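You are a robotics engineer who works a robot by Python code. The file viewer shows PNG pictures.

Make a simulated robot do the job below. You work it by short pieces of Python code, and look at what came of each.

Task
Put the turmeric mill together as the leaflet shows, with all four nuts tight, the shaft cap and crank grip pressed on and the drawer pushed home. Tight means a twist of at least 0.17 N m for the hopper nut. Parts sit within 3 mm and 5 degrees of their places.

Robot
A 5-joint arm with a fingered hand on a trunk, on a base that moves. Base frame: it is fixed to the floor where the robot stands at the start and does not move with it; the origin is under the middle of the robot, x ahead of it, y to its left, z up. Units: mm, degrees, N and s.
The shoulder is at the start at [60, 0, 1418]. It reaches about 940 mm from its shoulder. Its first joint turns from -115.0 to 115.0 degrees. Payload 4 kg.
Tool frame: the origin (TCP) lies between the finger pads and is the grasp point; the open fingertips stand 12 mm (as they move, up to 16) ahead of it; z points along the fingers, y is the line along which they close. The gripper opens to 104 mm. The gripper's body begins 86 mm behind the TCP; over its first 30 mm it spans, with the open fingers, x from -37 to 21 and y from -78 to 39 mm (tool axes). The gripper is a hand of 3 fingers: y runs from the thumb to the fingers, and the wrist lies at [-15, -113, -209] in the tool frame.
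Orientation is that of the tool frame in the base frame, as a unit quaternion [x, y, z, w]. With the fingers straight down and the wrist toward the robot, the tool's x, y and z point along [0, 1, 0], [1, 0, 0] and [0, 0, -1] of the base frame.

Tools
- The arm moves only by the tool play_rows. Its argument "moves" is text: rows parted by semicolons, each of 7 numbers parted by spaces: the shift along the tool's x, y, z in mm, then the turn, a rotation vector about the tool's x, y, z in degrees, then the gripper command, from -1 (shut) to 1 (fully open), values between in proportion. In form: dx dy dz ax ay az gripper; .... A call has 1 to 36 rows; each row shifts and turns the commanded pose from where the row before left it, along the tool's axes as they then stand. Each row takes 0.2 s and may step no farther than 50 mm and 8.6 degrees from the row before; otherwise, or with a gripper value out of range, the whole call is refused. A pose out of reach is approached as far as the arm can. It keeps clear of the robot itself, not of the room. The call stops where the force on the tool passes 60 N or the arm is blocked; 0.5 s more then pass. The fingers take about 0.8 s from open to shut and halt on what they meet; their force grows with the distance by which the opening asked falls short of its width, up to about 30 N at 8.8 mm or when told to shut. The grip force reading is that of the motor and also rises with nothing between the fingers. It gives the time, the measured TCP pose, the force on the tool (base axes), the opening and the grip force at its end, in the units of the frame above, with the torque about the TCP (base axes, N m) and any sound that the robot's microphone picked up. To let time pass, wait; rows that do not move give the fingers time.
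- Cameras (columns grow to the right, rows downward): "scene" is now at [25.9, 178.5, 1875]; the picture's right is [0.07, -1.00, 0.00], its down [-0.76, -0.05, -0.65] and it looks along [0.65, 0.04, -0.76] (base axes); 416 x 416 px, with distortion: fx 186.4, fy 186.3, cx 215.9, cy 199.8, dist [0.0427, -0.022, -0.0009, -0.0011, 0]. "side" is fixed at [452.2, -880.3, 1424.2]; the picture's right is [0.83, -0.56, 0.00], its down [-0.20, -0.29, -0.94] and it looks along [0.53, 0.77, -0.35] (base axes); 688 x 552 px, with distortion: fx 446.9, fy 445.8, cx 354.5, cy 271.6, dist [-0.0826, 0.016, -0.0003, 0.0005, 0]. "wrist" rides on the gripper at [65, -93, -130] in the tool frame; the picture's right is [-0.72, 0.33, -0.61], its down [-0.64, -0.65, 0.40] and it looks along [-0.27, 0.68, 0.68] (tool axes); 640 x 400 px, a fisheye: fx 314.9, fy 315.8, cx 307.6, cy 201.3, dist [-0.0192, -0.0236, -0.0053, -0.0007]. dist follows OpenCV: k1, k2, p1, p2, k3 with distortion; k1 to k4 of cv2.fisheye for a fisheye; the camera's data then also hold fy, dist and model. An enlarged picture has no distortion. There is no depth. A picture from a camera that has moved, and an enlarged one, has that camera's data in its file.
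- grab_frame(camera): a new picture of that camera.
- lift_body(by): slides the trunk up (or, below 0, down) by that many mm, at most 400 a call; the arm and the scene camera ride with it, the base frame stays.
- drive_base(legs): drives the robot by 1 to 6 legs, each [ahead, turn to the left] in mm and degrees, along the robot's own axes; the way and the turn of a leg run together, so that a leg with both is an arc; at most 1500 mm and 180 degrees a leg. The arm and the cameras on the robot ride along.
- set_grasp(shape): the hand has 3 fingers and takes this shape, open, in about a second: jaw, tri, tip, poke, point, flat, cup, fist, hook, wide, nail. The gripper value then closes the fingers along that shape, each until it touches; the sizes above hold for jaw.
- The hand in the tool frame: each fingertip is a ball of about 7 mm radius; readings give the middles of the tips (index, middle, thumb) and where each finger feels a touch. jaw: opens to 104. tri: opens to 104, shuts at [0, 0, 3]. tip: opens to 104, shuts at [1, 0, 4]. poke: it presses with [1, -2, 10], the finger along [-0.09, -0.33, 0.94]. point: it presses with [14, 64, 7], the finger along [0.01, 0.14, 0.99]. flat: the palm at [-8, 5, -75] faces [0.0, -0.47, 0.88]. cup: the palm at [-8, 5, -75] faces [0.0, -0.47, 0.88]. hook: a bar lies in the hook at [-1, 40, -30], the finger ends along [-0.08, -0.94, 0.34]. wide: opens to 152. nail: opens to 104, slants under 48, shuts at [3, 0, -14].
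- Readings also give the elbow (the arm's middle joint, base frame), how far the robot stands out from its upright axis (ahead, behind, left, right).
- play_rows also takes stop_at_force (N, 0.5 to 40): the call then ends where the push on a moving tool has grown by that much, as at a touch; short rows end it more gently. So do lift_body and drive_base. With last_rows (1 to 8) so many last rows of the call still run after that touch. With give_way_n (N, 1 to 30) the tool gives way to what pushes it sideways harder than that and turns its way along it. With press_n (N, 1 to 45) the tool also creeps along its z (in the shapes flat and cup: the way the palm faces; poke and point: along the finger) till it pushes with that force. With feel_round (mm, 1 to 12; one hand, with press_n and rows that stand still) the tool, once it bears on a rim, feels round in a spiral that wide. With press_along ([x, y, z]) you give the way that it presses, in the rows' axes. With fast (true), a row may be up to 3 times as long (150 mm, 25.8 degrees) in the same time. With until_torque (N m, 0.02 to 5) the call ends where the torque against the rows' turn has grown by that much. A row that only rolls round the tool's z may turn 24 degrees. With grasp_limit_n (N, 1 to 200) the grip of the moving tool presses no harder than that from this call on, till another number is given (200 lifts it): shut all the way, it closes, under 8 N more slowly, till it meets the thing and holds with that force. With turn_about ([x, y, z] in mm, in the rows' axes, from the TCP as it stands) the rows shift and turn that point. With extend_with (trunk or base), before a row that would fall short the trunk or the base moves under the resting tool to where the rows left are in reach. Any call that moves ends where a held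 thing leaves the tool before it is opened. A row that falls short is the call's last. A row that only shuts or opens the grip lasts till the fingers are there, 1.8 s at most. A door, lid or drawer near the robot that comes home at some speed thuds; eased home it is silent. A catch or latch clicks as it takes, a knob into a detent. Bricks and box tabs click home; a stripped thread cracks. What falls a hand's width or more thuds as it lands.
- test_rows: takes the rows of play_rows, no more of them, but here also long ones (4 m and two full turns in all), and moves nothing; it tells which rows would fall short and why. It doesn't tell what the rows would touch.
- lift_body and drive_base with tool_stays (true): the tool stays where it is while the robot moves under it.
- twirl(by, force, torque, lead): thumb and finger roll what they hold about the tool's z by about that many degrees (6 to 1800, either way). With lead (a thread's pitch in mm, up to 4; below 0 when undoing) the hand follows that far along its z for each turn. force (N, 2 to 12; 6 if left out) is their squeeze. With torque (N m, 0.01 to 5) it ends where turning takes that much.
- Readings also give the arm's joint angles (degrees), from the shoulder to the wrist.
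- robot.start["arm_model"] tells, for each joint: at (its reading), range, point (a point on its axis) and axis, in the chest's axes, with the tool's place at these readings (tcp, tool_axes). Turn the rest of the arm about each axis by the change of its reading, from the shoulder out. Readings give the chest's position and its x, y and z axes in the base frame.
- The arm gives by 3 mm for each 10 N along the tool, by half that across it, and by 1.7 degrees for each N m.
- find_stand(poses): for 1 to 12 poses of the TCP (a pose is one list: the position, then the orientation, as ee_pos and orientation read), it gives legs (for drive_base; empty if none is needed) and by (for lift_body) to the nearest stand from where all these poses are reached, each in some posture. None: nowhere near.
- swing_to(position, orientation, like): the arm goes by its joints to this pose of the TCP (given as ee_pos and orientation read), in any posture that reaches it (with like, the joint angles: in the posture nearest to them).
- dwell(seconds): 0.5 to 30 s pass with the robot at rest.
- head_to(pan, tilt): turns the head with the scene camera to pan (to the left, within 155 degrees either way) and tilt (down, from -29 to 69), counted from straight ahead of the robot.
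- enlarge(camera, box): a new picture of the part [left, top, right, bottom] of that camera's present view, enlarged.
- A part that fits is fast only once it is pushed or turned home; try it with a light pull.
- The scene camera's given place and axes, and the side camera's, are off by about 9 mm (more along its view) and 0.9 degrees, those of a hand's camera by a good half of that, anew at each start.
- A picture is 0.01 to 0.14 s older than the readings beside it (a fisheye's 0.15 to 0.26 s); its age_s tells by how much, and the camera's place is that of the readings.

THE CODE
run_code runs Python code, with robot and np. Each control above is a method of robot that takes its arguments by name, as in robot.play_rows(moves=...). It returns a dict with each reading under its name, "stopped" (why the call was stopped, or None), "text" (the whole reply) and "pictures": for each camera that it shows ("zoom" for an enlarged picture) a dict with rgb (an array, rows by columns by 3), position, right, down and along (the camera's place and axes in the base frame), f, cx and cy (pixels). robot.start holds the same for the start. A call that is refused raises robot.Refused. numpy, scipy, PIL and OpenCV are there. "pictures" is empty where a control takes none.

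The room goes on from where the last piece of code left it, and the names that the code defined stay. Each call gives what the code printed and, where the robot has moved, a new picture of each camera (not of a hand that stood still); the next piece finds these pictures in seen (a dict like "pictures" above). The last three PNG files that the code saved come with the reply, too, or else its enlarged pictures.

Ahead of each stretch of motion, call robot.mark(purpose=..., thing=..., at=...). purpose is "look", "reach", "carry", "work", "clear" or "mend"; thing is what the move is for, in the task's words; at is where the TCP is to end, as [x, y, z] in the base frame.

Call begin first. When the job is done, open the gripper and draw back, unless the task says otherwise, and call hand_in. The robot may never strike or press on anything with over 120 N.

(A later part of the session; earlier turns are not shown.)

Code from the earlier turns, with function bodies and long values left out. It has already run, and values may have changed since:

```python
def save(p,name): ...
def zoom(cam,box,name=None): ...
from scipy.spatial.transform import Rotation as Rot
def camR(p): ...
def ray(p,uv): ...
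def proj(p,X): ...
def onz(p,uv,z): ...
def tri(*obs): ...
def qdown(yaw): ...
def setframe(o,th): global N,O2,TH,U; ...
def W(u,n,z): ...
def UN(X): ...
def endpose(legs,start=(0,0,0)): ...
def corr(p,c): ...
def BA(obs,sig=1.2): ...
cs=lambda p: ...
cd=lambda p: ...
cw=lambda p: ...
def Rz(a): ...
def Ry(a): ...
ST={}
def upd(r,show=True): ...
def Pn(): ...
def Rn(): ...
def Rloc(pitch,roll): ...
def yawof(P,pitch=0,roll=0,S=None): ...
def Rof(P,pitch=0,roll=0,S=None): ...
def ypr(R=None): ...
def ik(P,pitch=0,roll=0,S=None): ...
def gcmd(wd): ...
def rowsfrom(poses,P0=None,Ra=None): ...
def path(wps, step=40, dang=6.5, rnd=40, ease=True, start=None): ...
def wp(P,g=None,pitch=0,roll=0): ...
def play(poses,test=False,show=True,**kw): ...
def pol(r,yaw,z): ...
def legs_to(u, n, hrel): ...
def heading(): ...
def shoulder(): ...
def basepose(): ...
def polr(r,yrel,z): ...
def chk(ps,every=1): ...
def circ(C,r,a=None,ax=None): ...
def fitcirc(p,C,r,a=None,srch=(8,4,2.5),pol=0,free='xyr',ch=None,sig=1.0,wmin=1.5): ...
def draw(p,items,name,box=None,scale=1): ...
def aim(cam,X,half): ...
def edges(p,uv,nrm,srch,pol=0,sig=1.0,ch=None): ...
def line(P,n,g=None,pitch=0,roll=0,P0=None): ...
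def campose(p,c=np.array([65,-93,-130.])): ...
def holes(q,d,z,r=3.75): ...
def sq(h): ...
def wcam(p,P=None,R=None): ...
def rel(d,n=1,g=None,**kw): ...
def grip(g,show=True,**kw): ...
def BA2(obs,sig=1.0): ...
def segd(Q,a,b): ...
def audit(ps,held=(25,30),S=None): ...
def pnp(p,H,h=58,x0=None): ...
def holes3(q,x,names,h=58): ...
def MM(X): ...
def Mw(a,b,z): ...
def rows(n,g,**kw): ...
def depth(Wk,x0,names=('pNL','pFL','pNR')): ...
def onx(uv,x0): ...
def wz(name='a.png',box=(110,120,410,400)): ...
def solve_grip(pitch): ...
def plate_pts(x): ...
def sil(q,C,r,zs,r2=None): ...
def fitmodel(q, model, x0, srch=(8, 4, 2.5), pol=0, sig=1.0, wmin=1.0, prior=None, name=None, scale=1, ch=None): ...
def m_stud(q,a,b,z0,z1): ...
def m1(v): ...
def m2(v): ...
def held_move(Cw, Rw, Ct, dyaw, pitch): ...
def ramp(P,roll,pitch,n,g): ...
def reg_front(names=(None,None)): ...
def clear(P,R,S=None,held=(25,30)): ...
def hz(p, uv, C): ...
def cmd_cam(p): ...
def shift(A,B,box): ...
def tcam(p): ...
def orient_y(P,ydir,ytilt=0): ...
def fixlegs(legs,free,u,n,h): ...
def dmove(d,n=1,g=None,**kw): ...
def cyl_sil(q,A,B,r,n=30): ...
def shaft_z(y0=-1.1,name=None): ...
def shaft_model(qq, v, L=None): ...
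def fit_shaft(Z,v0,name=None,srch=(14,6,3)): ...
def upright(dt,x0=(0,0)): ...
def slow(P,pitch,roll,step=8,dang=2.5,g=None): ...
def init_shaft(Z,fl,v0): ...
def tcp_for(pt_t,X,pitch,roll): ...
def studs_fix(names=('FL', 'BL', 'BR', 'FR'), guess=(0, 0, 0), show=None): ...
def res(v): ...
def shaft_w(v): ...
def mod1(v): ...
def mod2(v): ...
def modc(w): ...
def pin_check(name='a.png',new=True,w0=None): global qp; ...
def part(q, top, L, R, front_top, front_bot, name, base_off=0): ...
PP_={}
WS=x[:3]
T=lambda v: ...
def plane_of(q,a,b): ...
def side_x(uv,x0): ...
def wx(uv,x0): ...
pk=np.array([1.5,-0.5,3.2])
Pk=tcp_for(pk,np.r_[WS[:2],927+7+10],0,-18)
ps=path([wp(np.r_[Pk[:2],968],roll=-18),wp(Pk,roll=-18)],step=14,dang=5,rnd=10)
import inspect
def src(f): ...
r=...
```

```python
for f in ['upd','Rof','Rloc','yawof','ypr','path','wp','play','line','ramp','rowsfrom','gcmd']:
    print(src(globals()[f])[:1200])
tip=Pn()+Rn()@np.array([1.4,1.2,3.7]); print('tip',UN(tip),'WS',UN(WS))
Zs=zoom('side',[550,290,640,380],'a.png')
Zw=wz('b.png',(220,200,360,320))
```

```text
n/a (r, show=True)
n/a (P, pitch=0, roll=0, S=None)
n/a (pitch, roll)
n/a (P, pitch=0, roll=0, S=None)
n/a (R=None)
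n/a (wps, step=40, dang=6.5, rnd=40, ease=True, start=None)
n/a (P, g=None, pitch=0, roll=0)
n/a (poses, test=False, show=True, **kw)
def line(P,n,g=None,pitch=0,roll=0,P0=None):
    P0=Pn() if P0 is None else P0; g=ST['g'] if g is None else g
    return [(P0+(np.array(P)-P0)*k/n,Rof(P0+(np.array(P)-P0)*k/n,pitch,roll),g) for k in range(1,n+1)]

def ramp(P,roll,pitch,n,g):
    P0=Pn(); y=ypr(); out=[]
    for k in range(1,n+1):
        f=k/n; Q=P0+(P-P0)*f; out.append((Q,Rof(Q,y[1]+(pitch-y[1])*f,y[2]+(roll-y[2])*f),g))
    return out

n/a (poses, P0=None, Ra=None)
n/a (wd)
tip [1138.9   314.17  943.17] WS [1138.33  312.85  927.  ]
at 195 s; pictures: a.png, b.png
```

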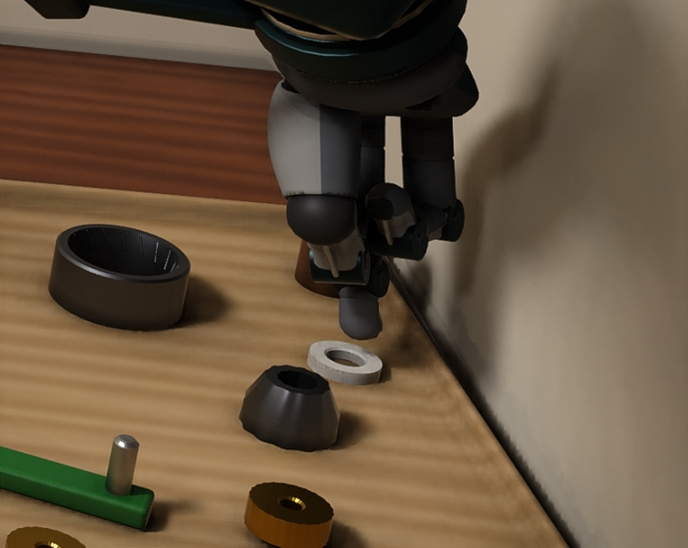

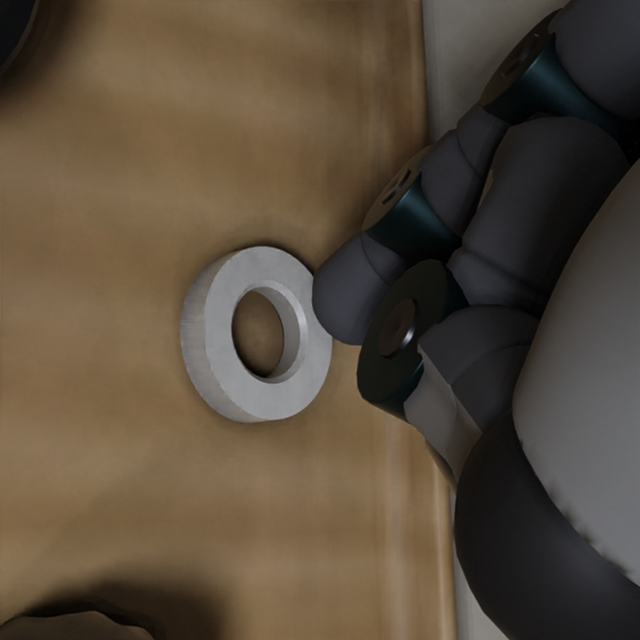

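```python
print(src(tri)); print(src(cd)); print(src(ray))
qs=cd(Zs); qw=wcam(Zw)
a=np.linspace(0,2*np.pi,60)
try:
    X1=tri([(qs,(361,318)),(qw,(352,303))]); print(X1)
except Exception as e: print(e)
print('proj tip side',proj(qs,tip),'wrist',proj(qw,tip))
print('proj WS side',proj(qs,WS),'wrist',proj(qw,WS))
print(UN(onz(qs,np.array([345,356.]),927)),UN(onz(qw,np.array([267,334.]),927)))
```

```text
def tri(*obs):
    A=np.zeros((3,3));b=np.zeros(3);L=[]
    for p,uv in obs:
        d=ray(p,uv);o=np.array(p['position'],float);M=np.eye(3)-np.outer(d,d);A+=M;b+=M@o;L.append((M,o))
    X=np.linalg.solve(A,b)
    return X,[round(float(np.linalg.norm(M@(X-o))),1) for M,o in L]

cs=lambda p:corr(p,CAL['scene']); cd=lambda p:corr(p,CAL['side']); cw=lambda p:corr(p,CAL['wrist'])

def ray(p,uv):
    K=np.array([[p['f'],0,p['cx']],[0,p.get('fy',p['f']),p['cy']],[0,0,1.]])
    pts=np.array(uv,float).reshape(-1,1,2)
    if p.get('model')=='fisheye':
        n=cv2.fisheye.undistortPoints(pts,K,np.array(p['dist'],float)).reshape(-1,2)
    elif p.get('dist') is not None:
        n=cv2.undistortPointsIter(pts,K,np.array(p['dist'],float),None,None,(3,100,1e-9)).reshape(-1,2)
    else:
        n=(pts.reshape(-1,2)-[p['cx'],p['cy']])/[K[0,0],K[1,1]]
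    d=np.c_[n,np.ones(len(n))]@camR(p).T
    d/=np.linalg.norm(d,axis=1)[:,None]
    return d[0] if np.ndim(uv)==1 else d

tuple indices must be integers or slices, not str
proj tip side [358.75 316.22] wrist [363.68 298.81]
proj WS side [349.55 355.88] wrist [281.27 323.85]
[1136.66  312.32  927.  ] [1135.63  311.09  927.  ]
at 195 s; pictures: none, as the robot has not moved
```

```python
P1=Pn()+W(0,0,0)*0+U*-2.3+N*-2.3+np.array([0,0,-14.5])
robot.mark(purpose='reach',thing='white washer',at=[float(v) for v in P1])
Pa=Pn()+U*-2.3+N*-2.3+np.array([0,0,-5.])
ps=line(Pa,2,roll=-18)+line(P1,4,roll=-18,P0=Pa)
r=play(ps,stop_at_force=1.5)
print(r['stopped'],r['fingertips'],r.get('touch'))
Zs=zoom('side',[550,290,640,380],'a.png')
Zw=wz('b.png',(220,200,360,320))
```

```text
t196 P [1378.2 -486.   936.4] UN [1136.45  310.64  936.4 ] ypr [ -4.71   0.04 -17.98] F [-0.2 -0.1  1.1] w 0.2 g 0.0 stop stopped in row 6: the force on the tool changed by as much as was asked; the commanded pose now lies on the row's line, as far along as the tool got
stopped in row 6: the force on the tool changed by as much as was asked; the commanded pose now lies on the row's line, as far along as the tool got [[1.4, 1.2, 3.7], [-8.5, -3.5, -46.6], [6.6, -3.0, -40.8]] [[4.7, 4.3, 11.2], None, None]
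at 196 s; pictures: scene, wrist, side, a.png, b.png
```

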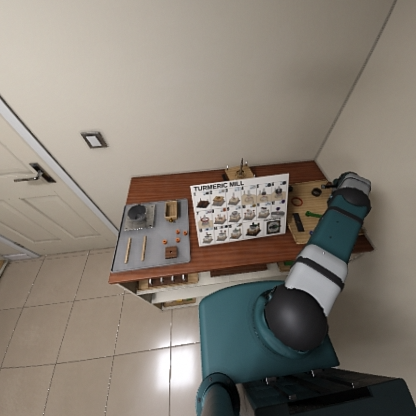

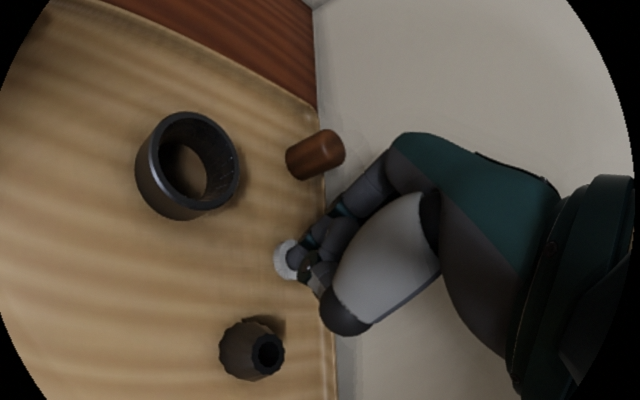

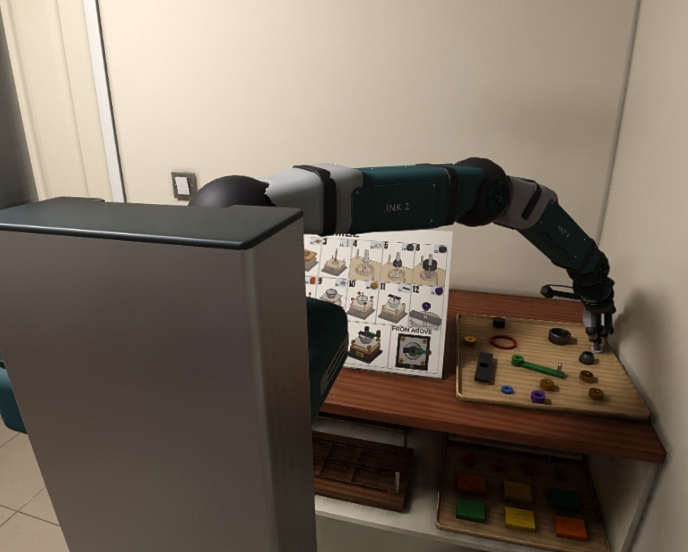

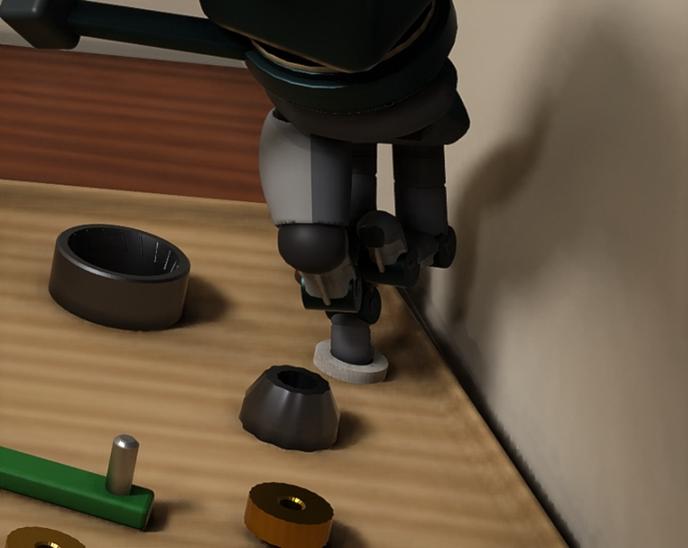

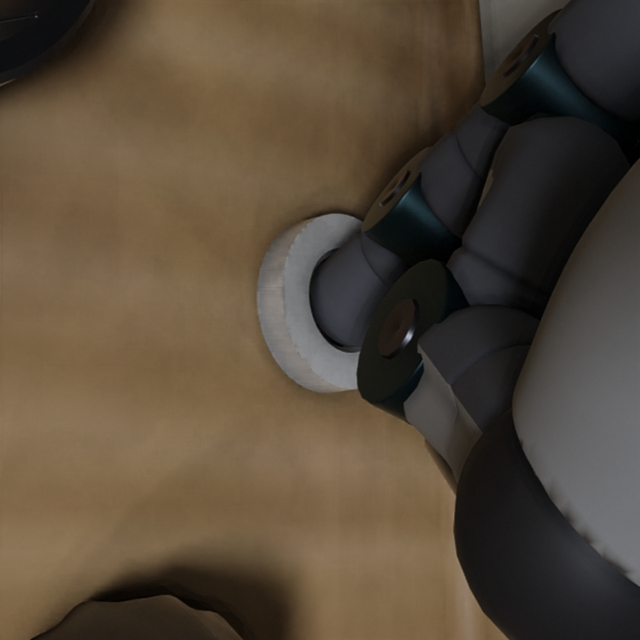

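```python
P1=W(1095,304,936.2)
robot.mark(purpose='work',thing='white washer',at=[float(v) for v in P1])
r=play(slow(P1,0,-18,step=6))
print(r['stopped'],r['fingertips'],r.get('touch'))
Zs=zoom('side',[550,290,640,380],'a.png')
Zw=wz('b.png',(220,200,360,320))
```

```text
t199 P [1346.5 -458.   937.6] UN [1094.51  305.13  937.6 ] ypr [ -2.72   0.18 -17.66] F [ 0.3 -0.3 -0.6] w 0.2 g 0.1 stop None
None [[1.4, 1.2, 3.7], [-8.5, -3.5, -46.6], [6.6, -3.0, -40.8]] None
at 199 s; pictures: scene, wrist, side, a.png, b.png
```

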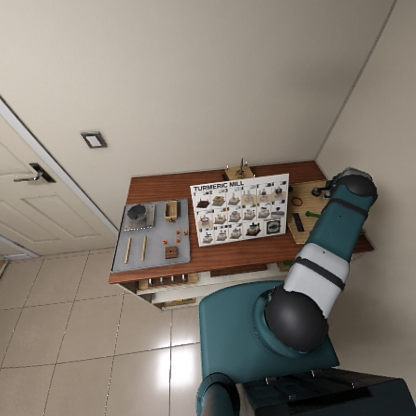

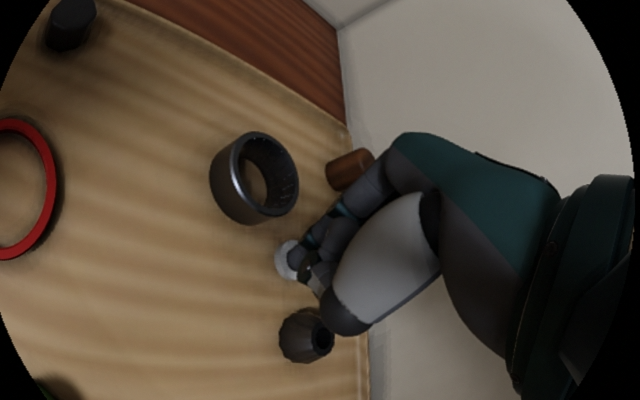

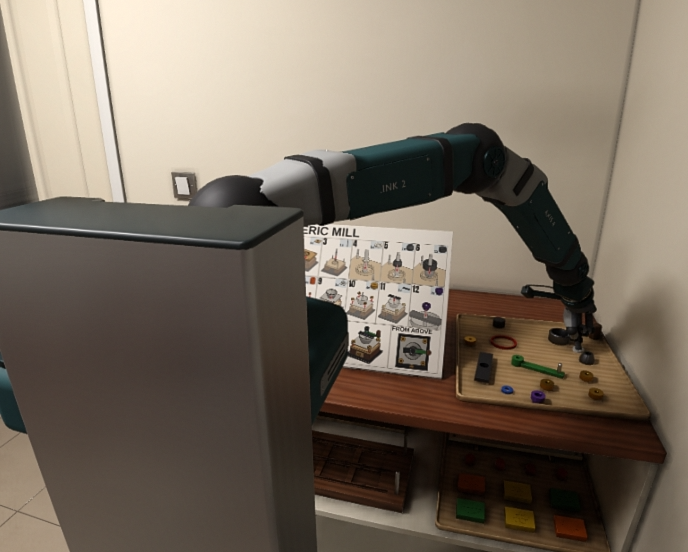

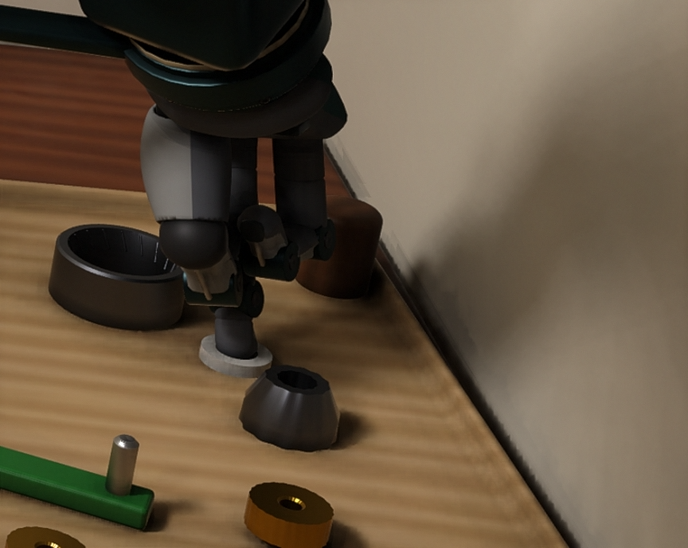

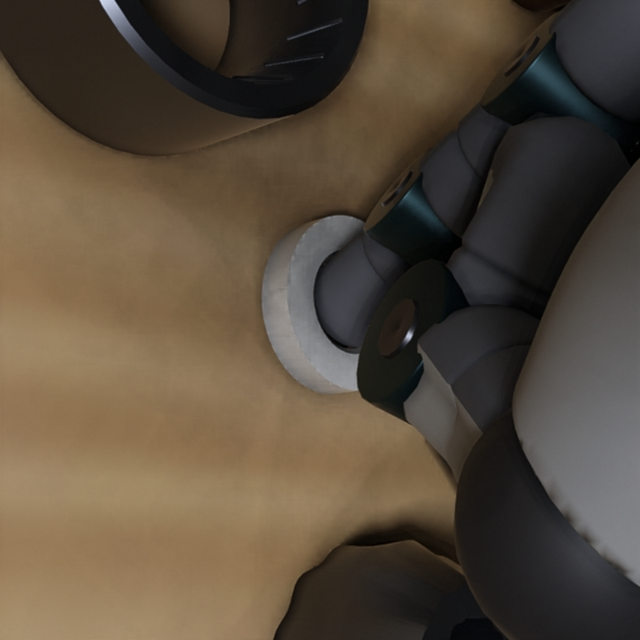

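```python
WS=Pn()+Rn()@np.array([1.4,1.2,3.7]); WS[2]=927; print(UN(WS))
P1=tcp_for(np.array([2,-0.5,-15.]),WS+[0,0,65],0,0)
robot.mark(purpose='reach',thing='white washer',at=[float(v) for v in P1])
Pa=Pn()+[0,0,12]
ps=line(Pa,2,roll=-18)
for k in range(1,5):
    Q=Pa+(P1-Pa)*k/4; ps.append((Q,Rof(Q,0,-18+18*k/4),ST['g']))
r=play(ps)
r=upd(robot.set_grasp(shape='nail')); ST['g']=1.0
print(r['fingertips'], gcmd(36))
```

```text
[1094.47  306.45  927.  ]
t200 P [1347.4 -460.7  976.4] UN [1097.14  304.04  976.4 ] ypr [-3.86  0.01 -0.27] F [ 0.3  0.1 -0.3] w 0.2 g 0.0 stop None
t201 P [1347.4 -460.4  977. ] UN [1096.92  304.23  977.  ] ypr [-3.66 -0.16 -0.01] F [ 0.2 -0.7 -0.1] w 92.9 g 0.0 stop None
[[-0.4, 52.5, 4.3], [-8.5, -3.5, -46.6], [0.1, -55.9, 1.2]] -0.3076923076923077
at 201 s; pictures: scene, wrist, side
```

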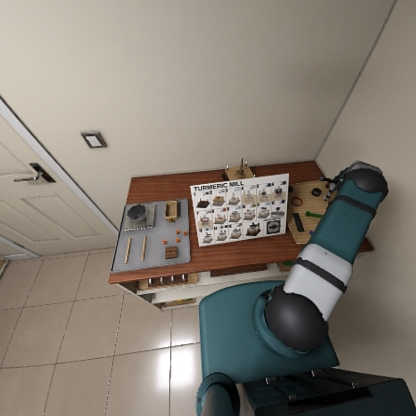

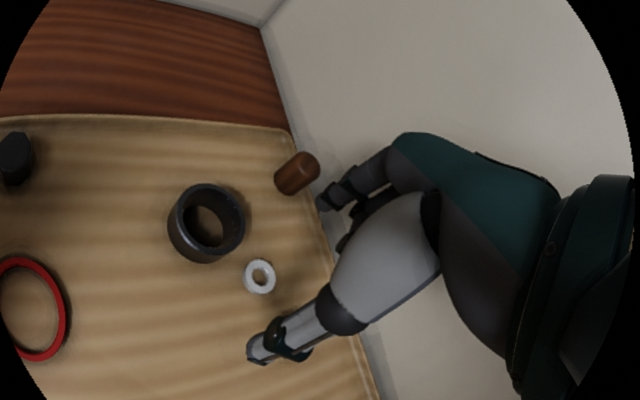

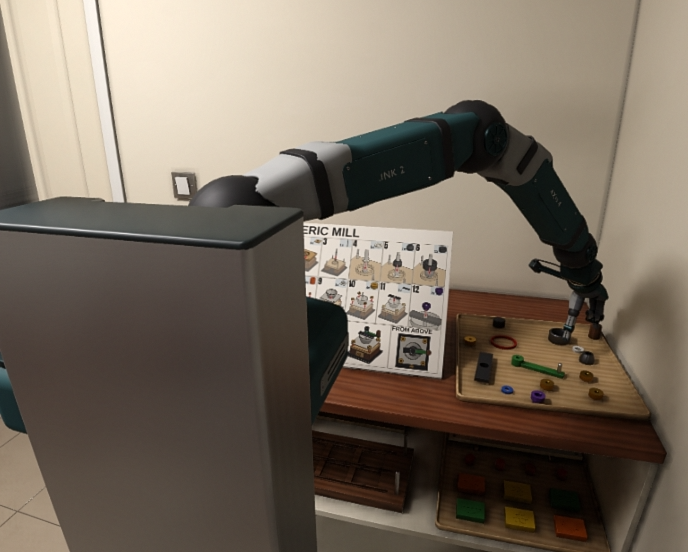

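```python
Zw=wz('b.png',(200,220,340,340)); qw=wcam(Zw)
g=gcmd(36)
P1=tcp_for(np.array([2,-0.5,-15.]),WS+[0,0,25],0,0); print(UN(P1))
Pa=Pn()+[0,0,-12]
ps=line(Pa,3,g=g)+line(P1,4,g=g,P0=Pa)
r=play(ps,grasp_limit_n=6); print(r['fingertips'])
Zs=zoom('side',[540,290,630,380],'a.png')
Zw=wz('b.png',(220,200,360,320))
```

```text
[1096.24  305.4   937.  ]
t204 P [1349.2 -459.2  936.7] UN [1097.19  306.38  936.7 ] ypr [-3.66 -0.16 -0.01] F [ 0.8 -0.4 -0.3] w 35.9 g 0.0 stop None
[[1.9, 24.3, -13.9], [-9.4, -3.5, -47.6], [1.0, -25.7, -15.6]]
at 203 s; pictures: scene, wrist, side, a.png, b.png
```

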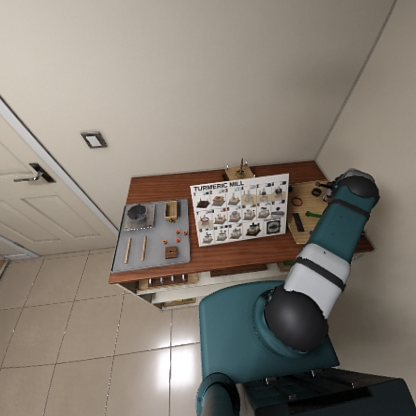

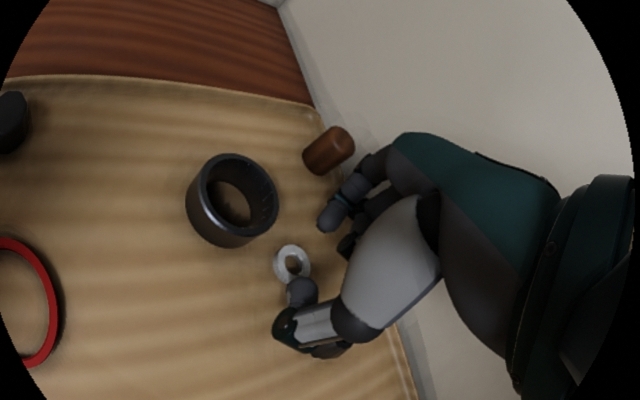

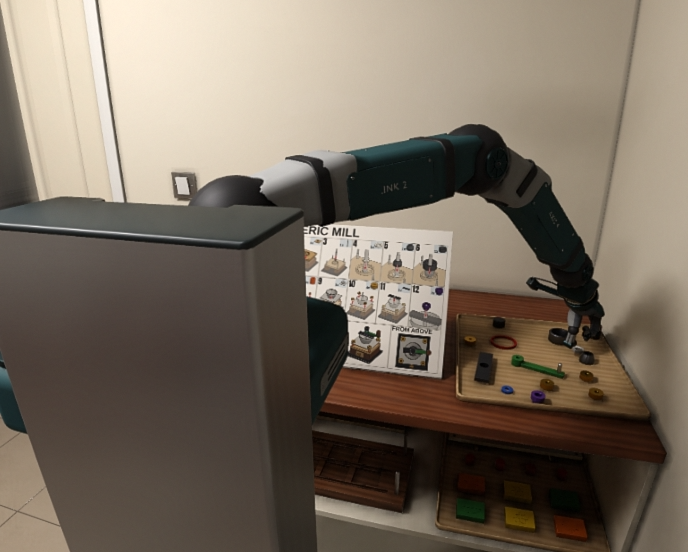

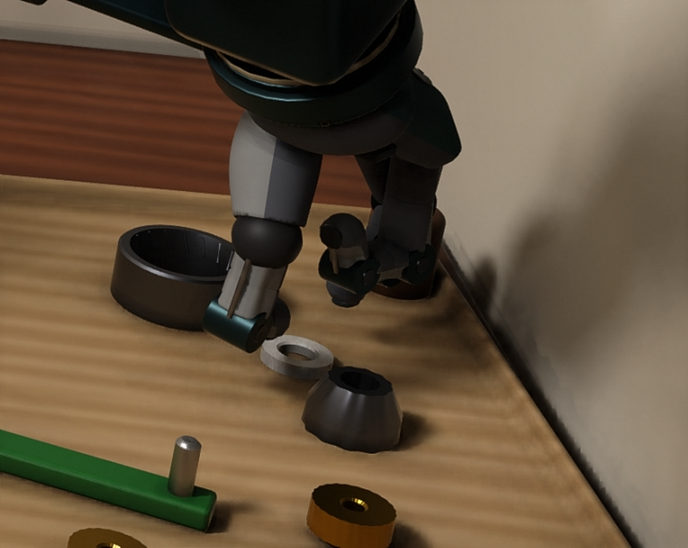

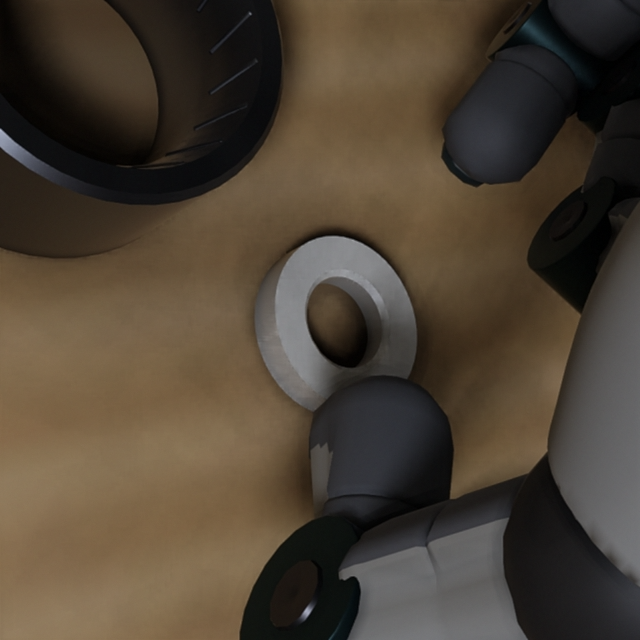

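```python
qt=tcam(Zw); qw=wcam(Zw); qs=cd(Zs)
ft=np.array(ST['fingertips']); print(proj(qt,ft[[0,2]]))
print(proj(qs,Pn()+ft[[0,2]]@Rn().T))
for z in (926,927,928):
    X=onz(qw,np.array([346,320.]),z); print(z,UN(X),Rn().T@(X-Pn()))
X,e=tri((qw,(346,320)),(qs,(297,352))); print(UN(X),e,Rn().T@(X-Pn()))
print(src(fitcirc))
o=fitcirc(qw,onz(qw,np.array([346,320.]),927),12.5,srch=(8,4,2.5),free='xyr'); print(o)
```

```text
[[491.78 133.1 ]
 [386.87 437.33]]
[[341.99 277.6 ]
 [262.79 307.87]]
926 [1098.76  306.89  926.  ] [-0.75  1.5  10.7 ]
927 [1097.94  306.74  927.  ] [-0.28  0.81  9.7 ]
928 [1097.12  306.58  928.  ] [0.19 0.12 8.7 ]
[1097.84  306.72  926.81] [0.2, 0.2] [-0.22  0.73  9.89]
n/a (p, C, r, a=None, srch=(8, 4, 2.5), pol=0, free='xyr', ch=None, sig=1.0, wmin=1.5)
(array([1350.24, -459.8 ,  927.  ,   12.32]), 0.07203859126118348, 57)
at 203 s; pictures: none, as the robot has not moved
```

```python
WS=np.array([1350.24,-459.8,927.]); print(Rn().T@(WS-Pn()))
P1=tcp_for(np.array([1.7,-0.7,-8.]),WS,0,0); print(UN(P1))
robot.mark(purpose='reach',thing='white washer',at=[float(v) for v in P1-[0,0,3.5]])
Pa=P1.copy(); Pa[2]=930
r=play(line(Pa,2)+line(P1,3,P0=Pa)+line(P1,2,P0=P1))
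r=rows(6,ST['g'],press_n=3)
Zs=zoom('side',[540,290,630,380],'a.png')
Zw=wz('b.png',(220,200,360,320))
```

```text
[-0.53  1.1   9.7 ]
[1100.03  306.06  919.  ]
t205 P [1351.9 -461.4  917.9] UN [1100.62  306.97  917.9 ] ypr [-4.12  0.25 -0.39] F [-0.4  0.  -0.6] w 36.8 g 0.0 stop None
t206 P [1351.  -462.4  918. ] UN [1100.79  305.63  918.  ] ypr [-3.98  0.41 -0.11] F [ 1.1 -0.9  2.8] w 35.7 g 0.1 stop None
tips [[2.2, 25.0, -13.4], [-7.6, -4.1, -46.5], [1.6, -25.7, -14.6]] touch [[4.9, 20.9, -7.4], None, None]
at 207 s; pictures: scene, wrist, side, a.png, b.png
```

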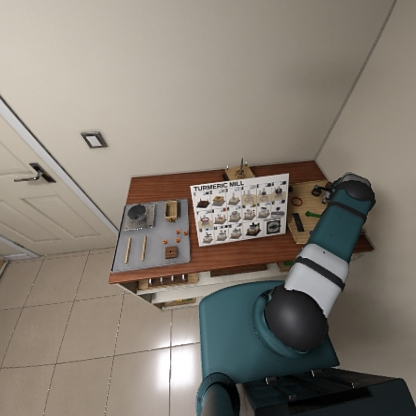

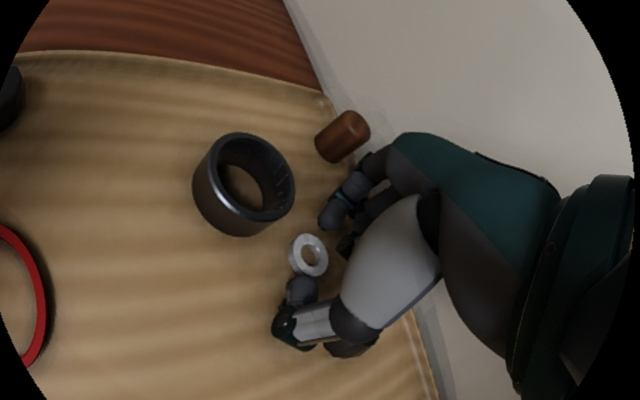

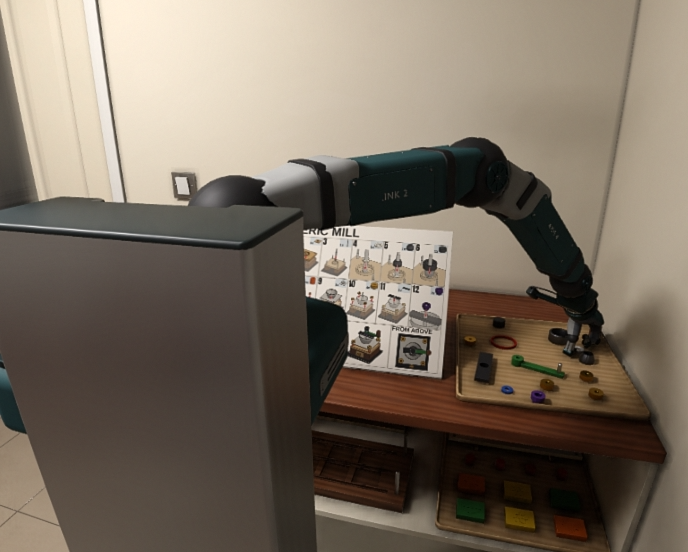

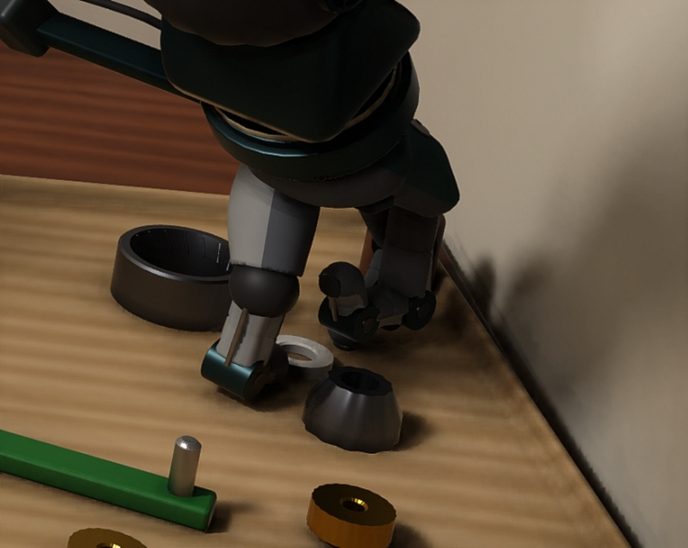

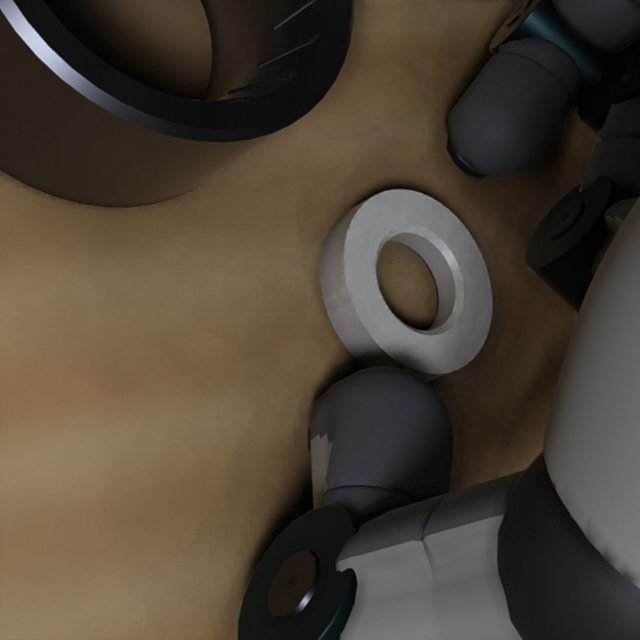

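```python
qw=wcam(Zw)
o=fitcirc(qw,onz(qw,np.array([418,280.]),927),12.5,srch=(8,4,2.5),free='xyr'); print(o, Rn().T@(o[0][:3]-Pn()))
robot.mark(purpose='reach',thing='white washer',at=[float(v) for v in Pn()])
r=rows(8,-1,press_n=3,grasp_limit_n=5)
Zs=zoom('side',[540,290,630,380],'a.png')
Zw=wz('b.png',(220,200,360,320))
```

```text
(array([1351.22, -461.24,  927.  ,   12.45]), 0.09621838897999554, 72) [ 1.16  0.2  -9.  ]
t209 P [1349.8 -462.5  918.9] UN [1100.07  304.66  918.9 ] ypr [-3.72  0.16  0.01] F [-0.7 -0.6  2.7] w 17.8 g 5.0 stop None
tips [[2.9, 13.0, -13.7], [-7.7, -3.4, -53.9], [2.3, -21.4, -14.9]] touch [[1.5, 8.8, -8.9], None, [4.0, -14.2, -10.8]]
at 209 s; pictures: scene, wrist, side, a.png, b.png
```

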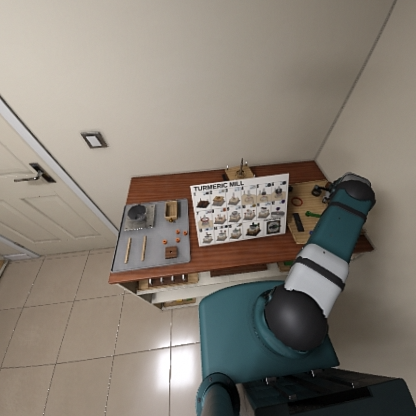

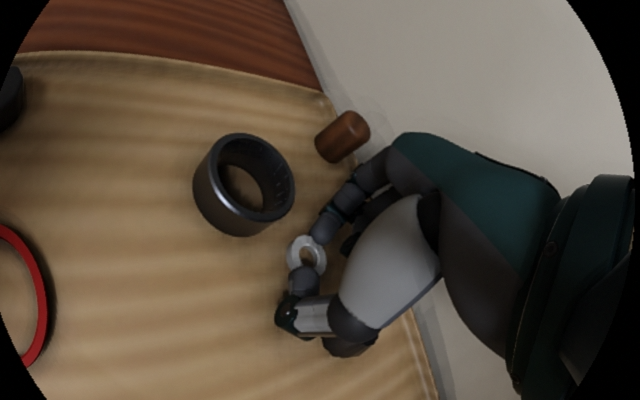

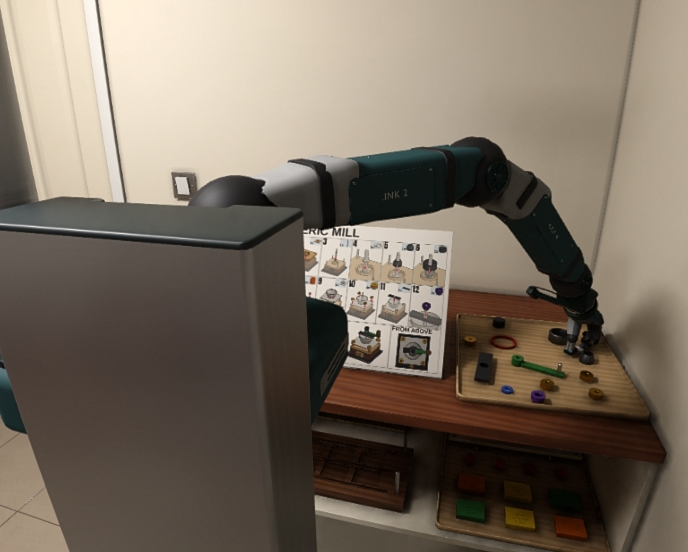

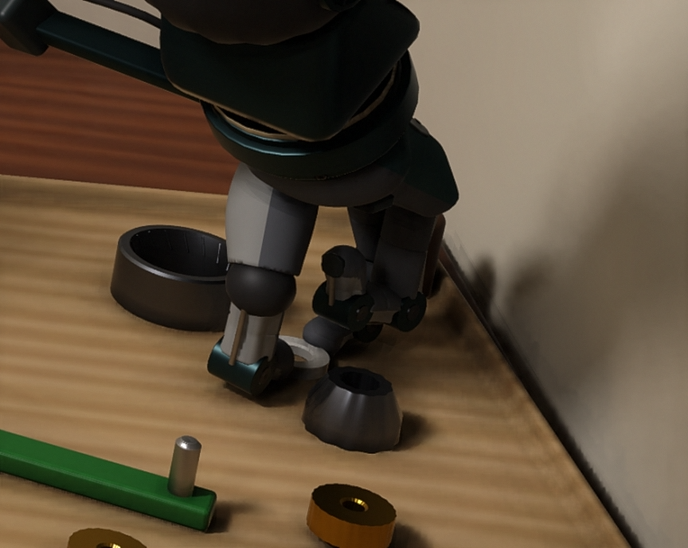

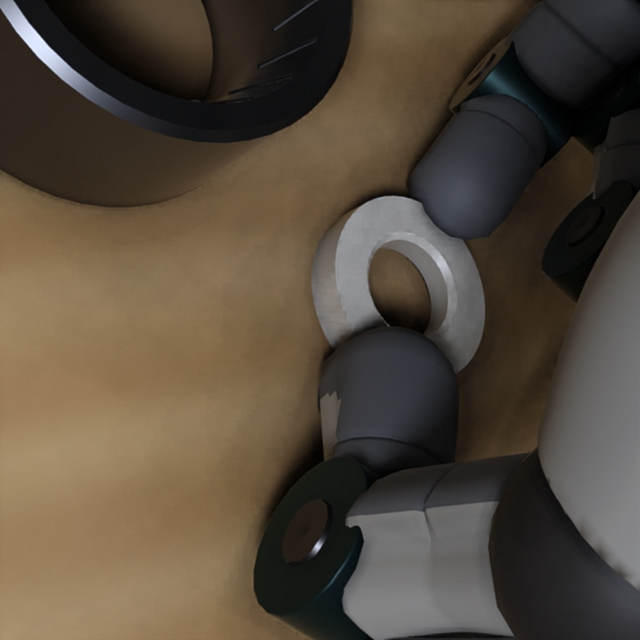

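```python
robot.mark(purpose='carry',thing='white washer',at=[float(v) for v in Mw(0,0,1085)])
r=dmove([0,0,24],4)
Zs=zoom('side',[540,290,630,380],'a.png')
Zw=wz('b.png',(220,200,360,320))
```

```text
t210 P [1351.2 -461.7  941.4] UN [1100.39  306.24  941.4 ] ypr [-3.82  0.25 -0.12] F [-0.5 -0.7 -0.2] w 17.6 g 4.3 stop None
tips [[2.4, 12.4, -14.3], [-6.9, -3.0, -57.6], [2.3, -21.4, -14.9]] touch [[1.6, 8.0, -9.2], None, [2.9, -14.2, -8.3]]
at 210 s; pictures: scene, wrist, side, a.png, b.png
```

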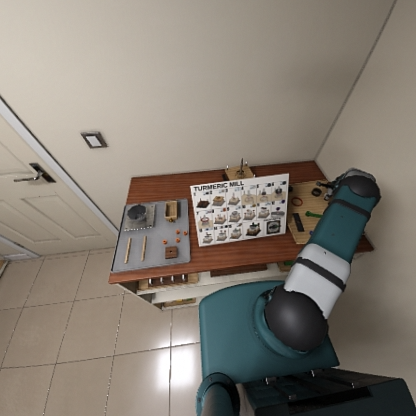

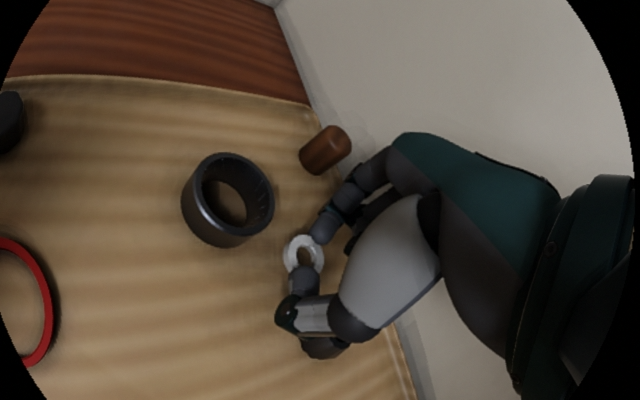

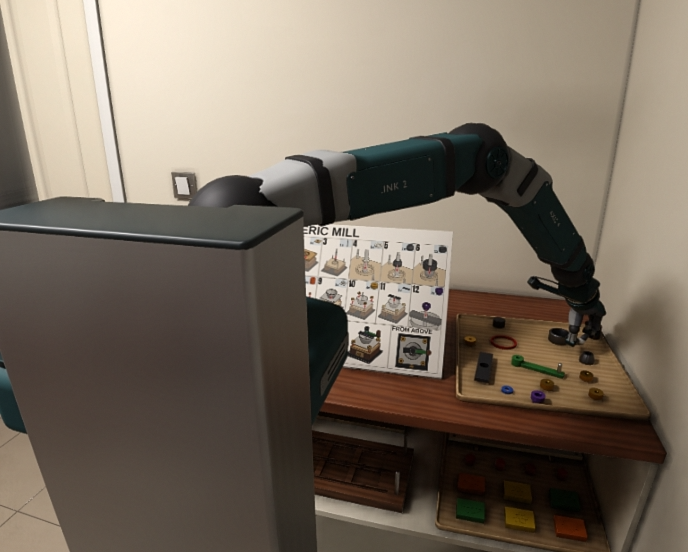

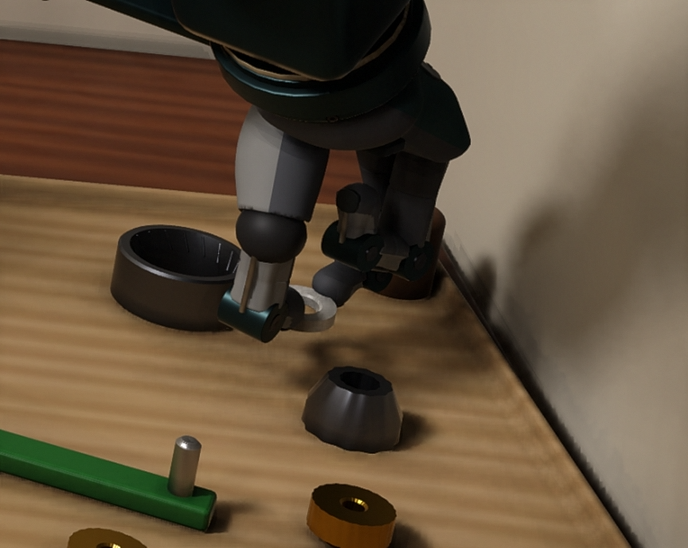

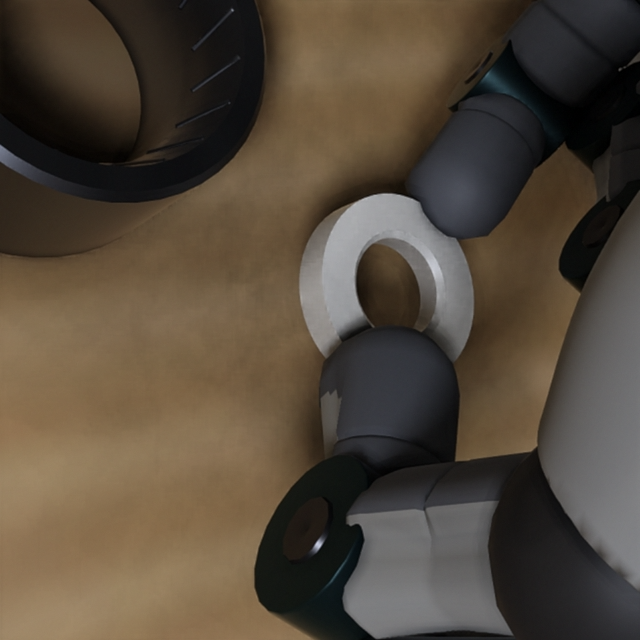

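```python
def ringm(x,rs,dz=None,a=None):
    # x: centre xyz + tilt about x,y (deg); rs radii; dz offsets along the local z
    R=Rot.from_rotvec(np.radians([x[3],x[4],0])).as_matrix(); out=[]
    for i,r in enumerate(rs):
        aa=np.radians(np.linspace(0,360,60) if a is None or a[i] is None else np.linspace(a[i][0],a[i][1],40))
        out.append(np.array(x[:3])+np.c_[r*np.cos(aa),r*np.sin(aa),np.full(len(aa),0 if dz is None else dz[i])]@R.T)
    return out
qt=tcam(Zw)
mw=lambda x:ringm(x,[12.45,12.45,12.45,6.6],[0,0,4.5,4.5],[(-75,60),(130,210),(-50,20),(110,240)])
x,e,n=fitmodel(qt,mw,[2.5,-2,-9.5,0,0],srch=(12,6,3),name='a.png',prior=[5,5,5,20,20]); print(x,e,n)
```

```text
[ 2.52 -1.37 -7.22 -5.42  1.73] 0.38 129
at 210 s; pictures: a.png
```

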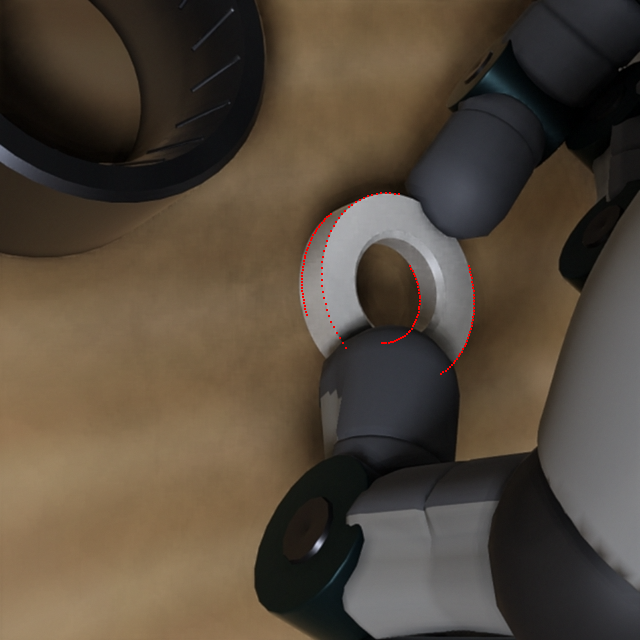

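```python
def even(pts,step=9,pr=None,g=None,ease=True):
    # smooth path through the points; pr = list of (pitch, roll) per point
    from scipy.interpolate import PchipInterpolator as PI
    y=ypr(); pts=[Pn()]+[np.array(p,float) for p in pts]; pr=[(y[1],y[2])]+(list(pr) if pr is not None else [(0,0)]*(len(pts)-1))
    A=np.array([np.r_[p,q] for p,q in zip(pts,pr)]); s=np.r_[0,np.cumsum(np.linalg.norm(np.diff(A[:,:3],axis=0),axis=1)+1e-3)]
    f=PI(s,A); t=np.linspace(0,s[-1],2000); B=f(t); L=np.r_[0,np.cumsum(np.sqrt((np.diff(B[:,:3],axis=0)**2).sum(1)+(np.diff(B[:,3:],axis=0)**2).sum(1)*9))]
    n=max(1,int(np.ceil(L[-1]/step))); w=np.ones(n+(2 if ease else 0))
    if ease: w[0]=w[-1]=.35; w[1]=min(w[1],.75); w[-2]=min(w[-2],.75)
    k=np.cumsum(w)/w.sum()*L[-1]; C=f(np.interp(k,L,t)); g=ST['g'] if g is None else g
    gs=np.broadcast_to(g,len(C)) if np.ndim(g)==0 else np.interp(np.linspace(0,1,len(C)),np.linspace(0,1,len(g)),g)
    return [(c[:3],Rof(c[:3],c[3],c[4]),float(a)) for c,a in zip(C,gs)]
Z0=Zw
full=even([W(1075,325,975),W(1000,375,1005),W(880,440,1085),W(760,470,1125),Mw(0,0,1120)],step=12)
audit(full,held=(10,15))
for p in full[::5]: print(UN(p[0]),clear(p[0],p[1],None,(10,15)))
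ps=even([W(1085,316,968),W(1040,350,985)],step=10)
audit(ps,held=(10,15))
r=play(ps); print(r['fingertips'],r.get('touch'))
Zw=wz('b.png',(220,200,360,320))
x,e,n=fitmodel(tcam(Zw),mw,x,srch=(12,6,3),name='a.png',prior=[5,5,5,20,20]); print(x,e,n)
```

```text
rows 48 leaflet gap 66 cam at [ 947.95  405.98 1039.61] D 605..642 wall 42
[1098.53  307.68  944.75] (162.8, 'cam')
[1065.39  331.81  980.85] (133.2, 'cam')
[1018.88  363.03  997.37] (99.6, 'cam')
[ 973.56  391.12 1020.82] (72.8, 'cam')
[ 930.9   415.31 1052.6 ] (67.9, 'cam')
[ 885.72  437.47 1082.19] (78.9, 'body')
[ 835.13  454.37 1105.89] (90.6, 'body')
[ 780.61  465.67 1123.2 ] (108.8, 'body')
[ 723.54  477.77 1124.79] (120.6, 'body')
[ 666.23  488.65 1121.54] (128.8, 'body')
rows 12 leaflet gap 115 cam at [1040.  350.  985.] D 628..642 wall 44
t213 P [1344.3 -388.   983.7] UN [1040.28  349.45  983.7 ] ypr [2.16 0.01 0.27] F [ 0.1  0.  -0.1] w 17.6 g 5.1 stop None
[[2.4, 12.4, -14.3], [-6.9, -3.0, -57.6], [2.3, -21.4, -14.9]] [[0.4, 7.3, -9.0], None, [2.8, -15.1, -8.2]]
[ 2.48 -1.28 -7.05 -5.57  1.83] 0.29 125
at 213 s; pictures: scene, wrist, side, b.png, a.png
```

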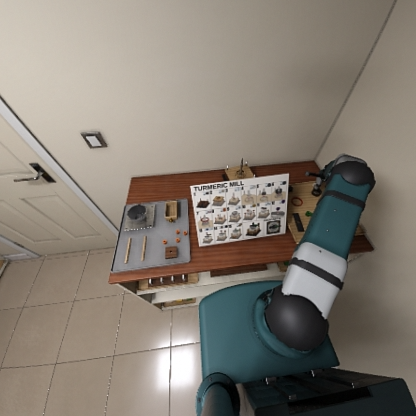

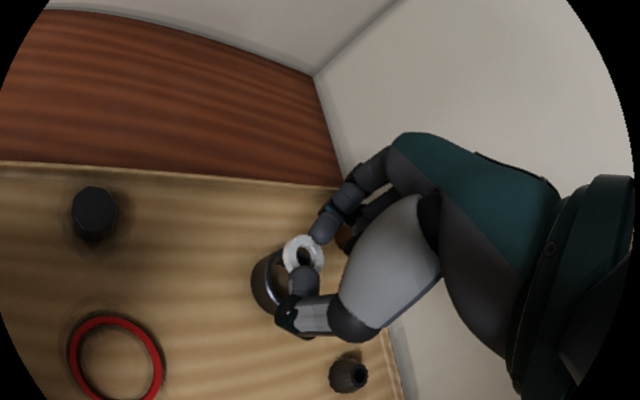

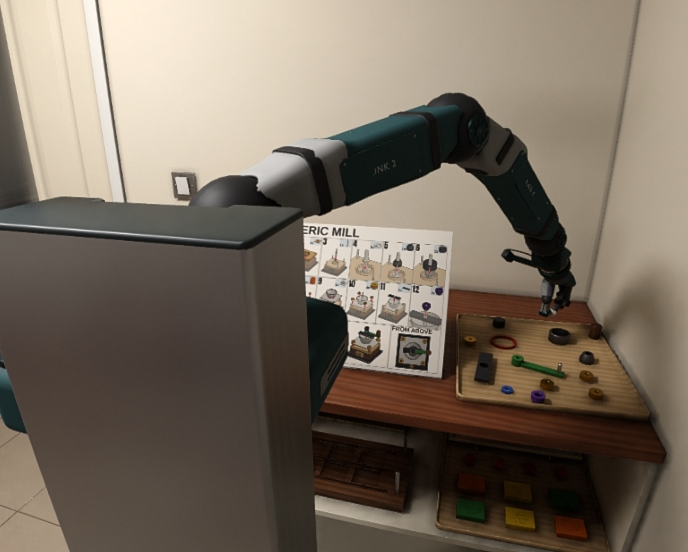

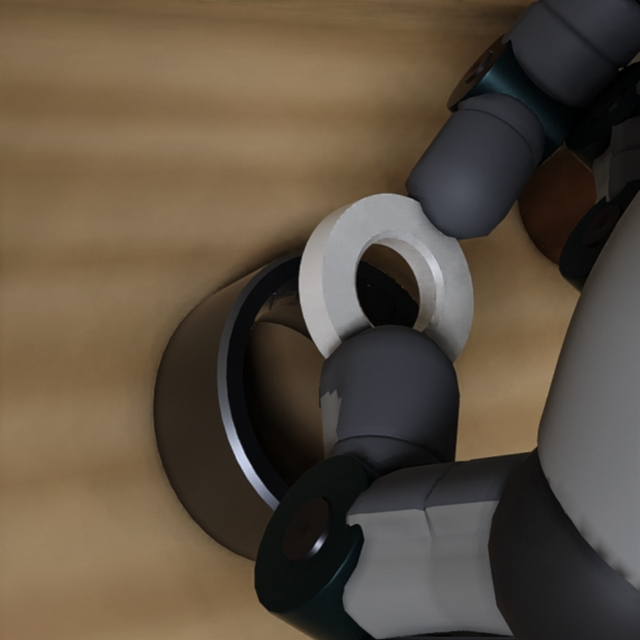

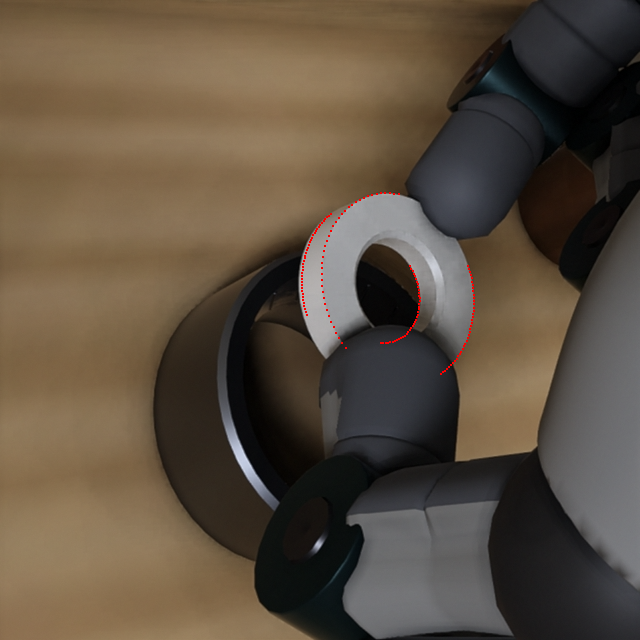

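```python
wt=np.array([2.5,-1.3,-5.])
P1=tcp_for(wt,Mw(0,0,1119),0,0)
ps=even([W(950,405,1035),W(850,450,1097),W(750,476,1116),P1],step=13.6)
print(audit(ps,held=(10,15)))
r=play(ps); print(r['fingertips'],r.get('touch'))
Zw=wz('b.png',(200,200,360,360))
Zc=zoom('scene',[205,135,275,205],'a.png')
```

```text
rows 35 leaflet gap 66 cam at [ 946.82  406.74 1036.94] D 608..627 wall 42
True
t220 P [1199.9   -2.5 1112.3] UN [ 654.75  493.76 1112.3 ] ypr [34.58  0.06 -0.17] F [ 0.4 -0.2  0. ] w 17.6 g 4.5 stop None
[[2.4, 12.4, -14.3], [-6.9, -3.0, -57.6], [2.3, -21.4, -14.9]] [[0.7, 6.6, -7.7], None, [4.3, -15.8, -8.5]]
at 220 s; pictures: scene, wrist, side, b.png, a.png
```

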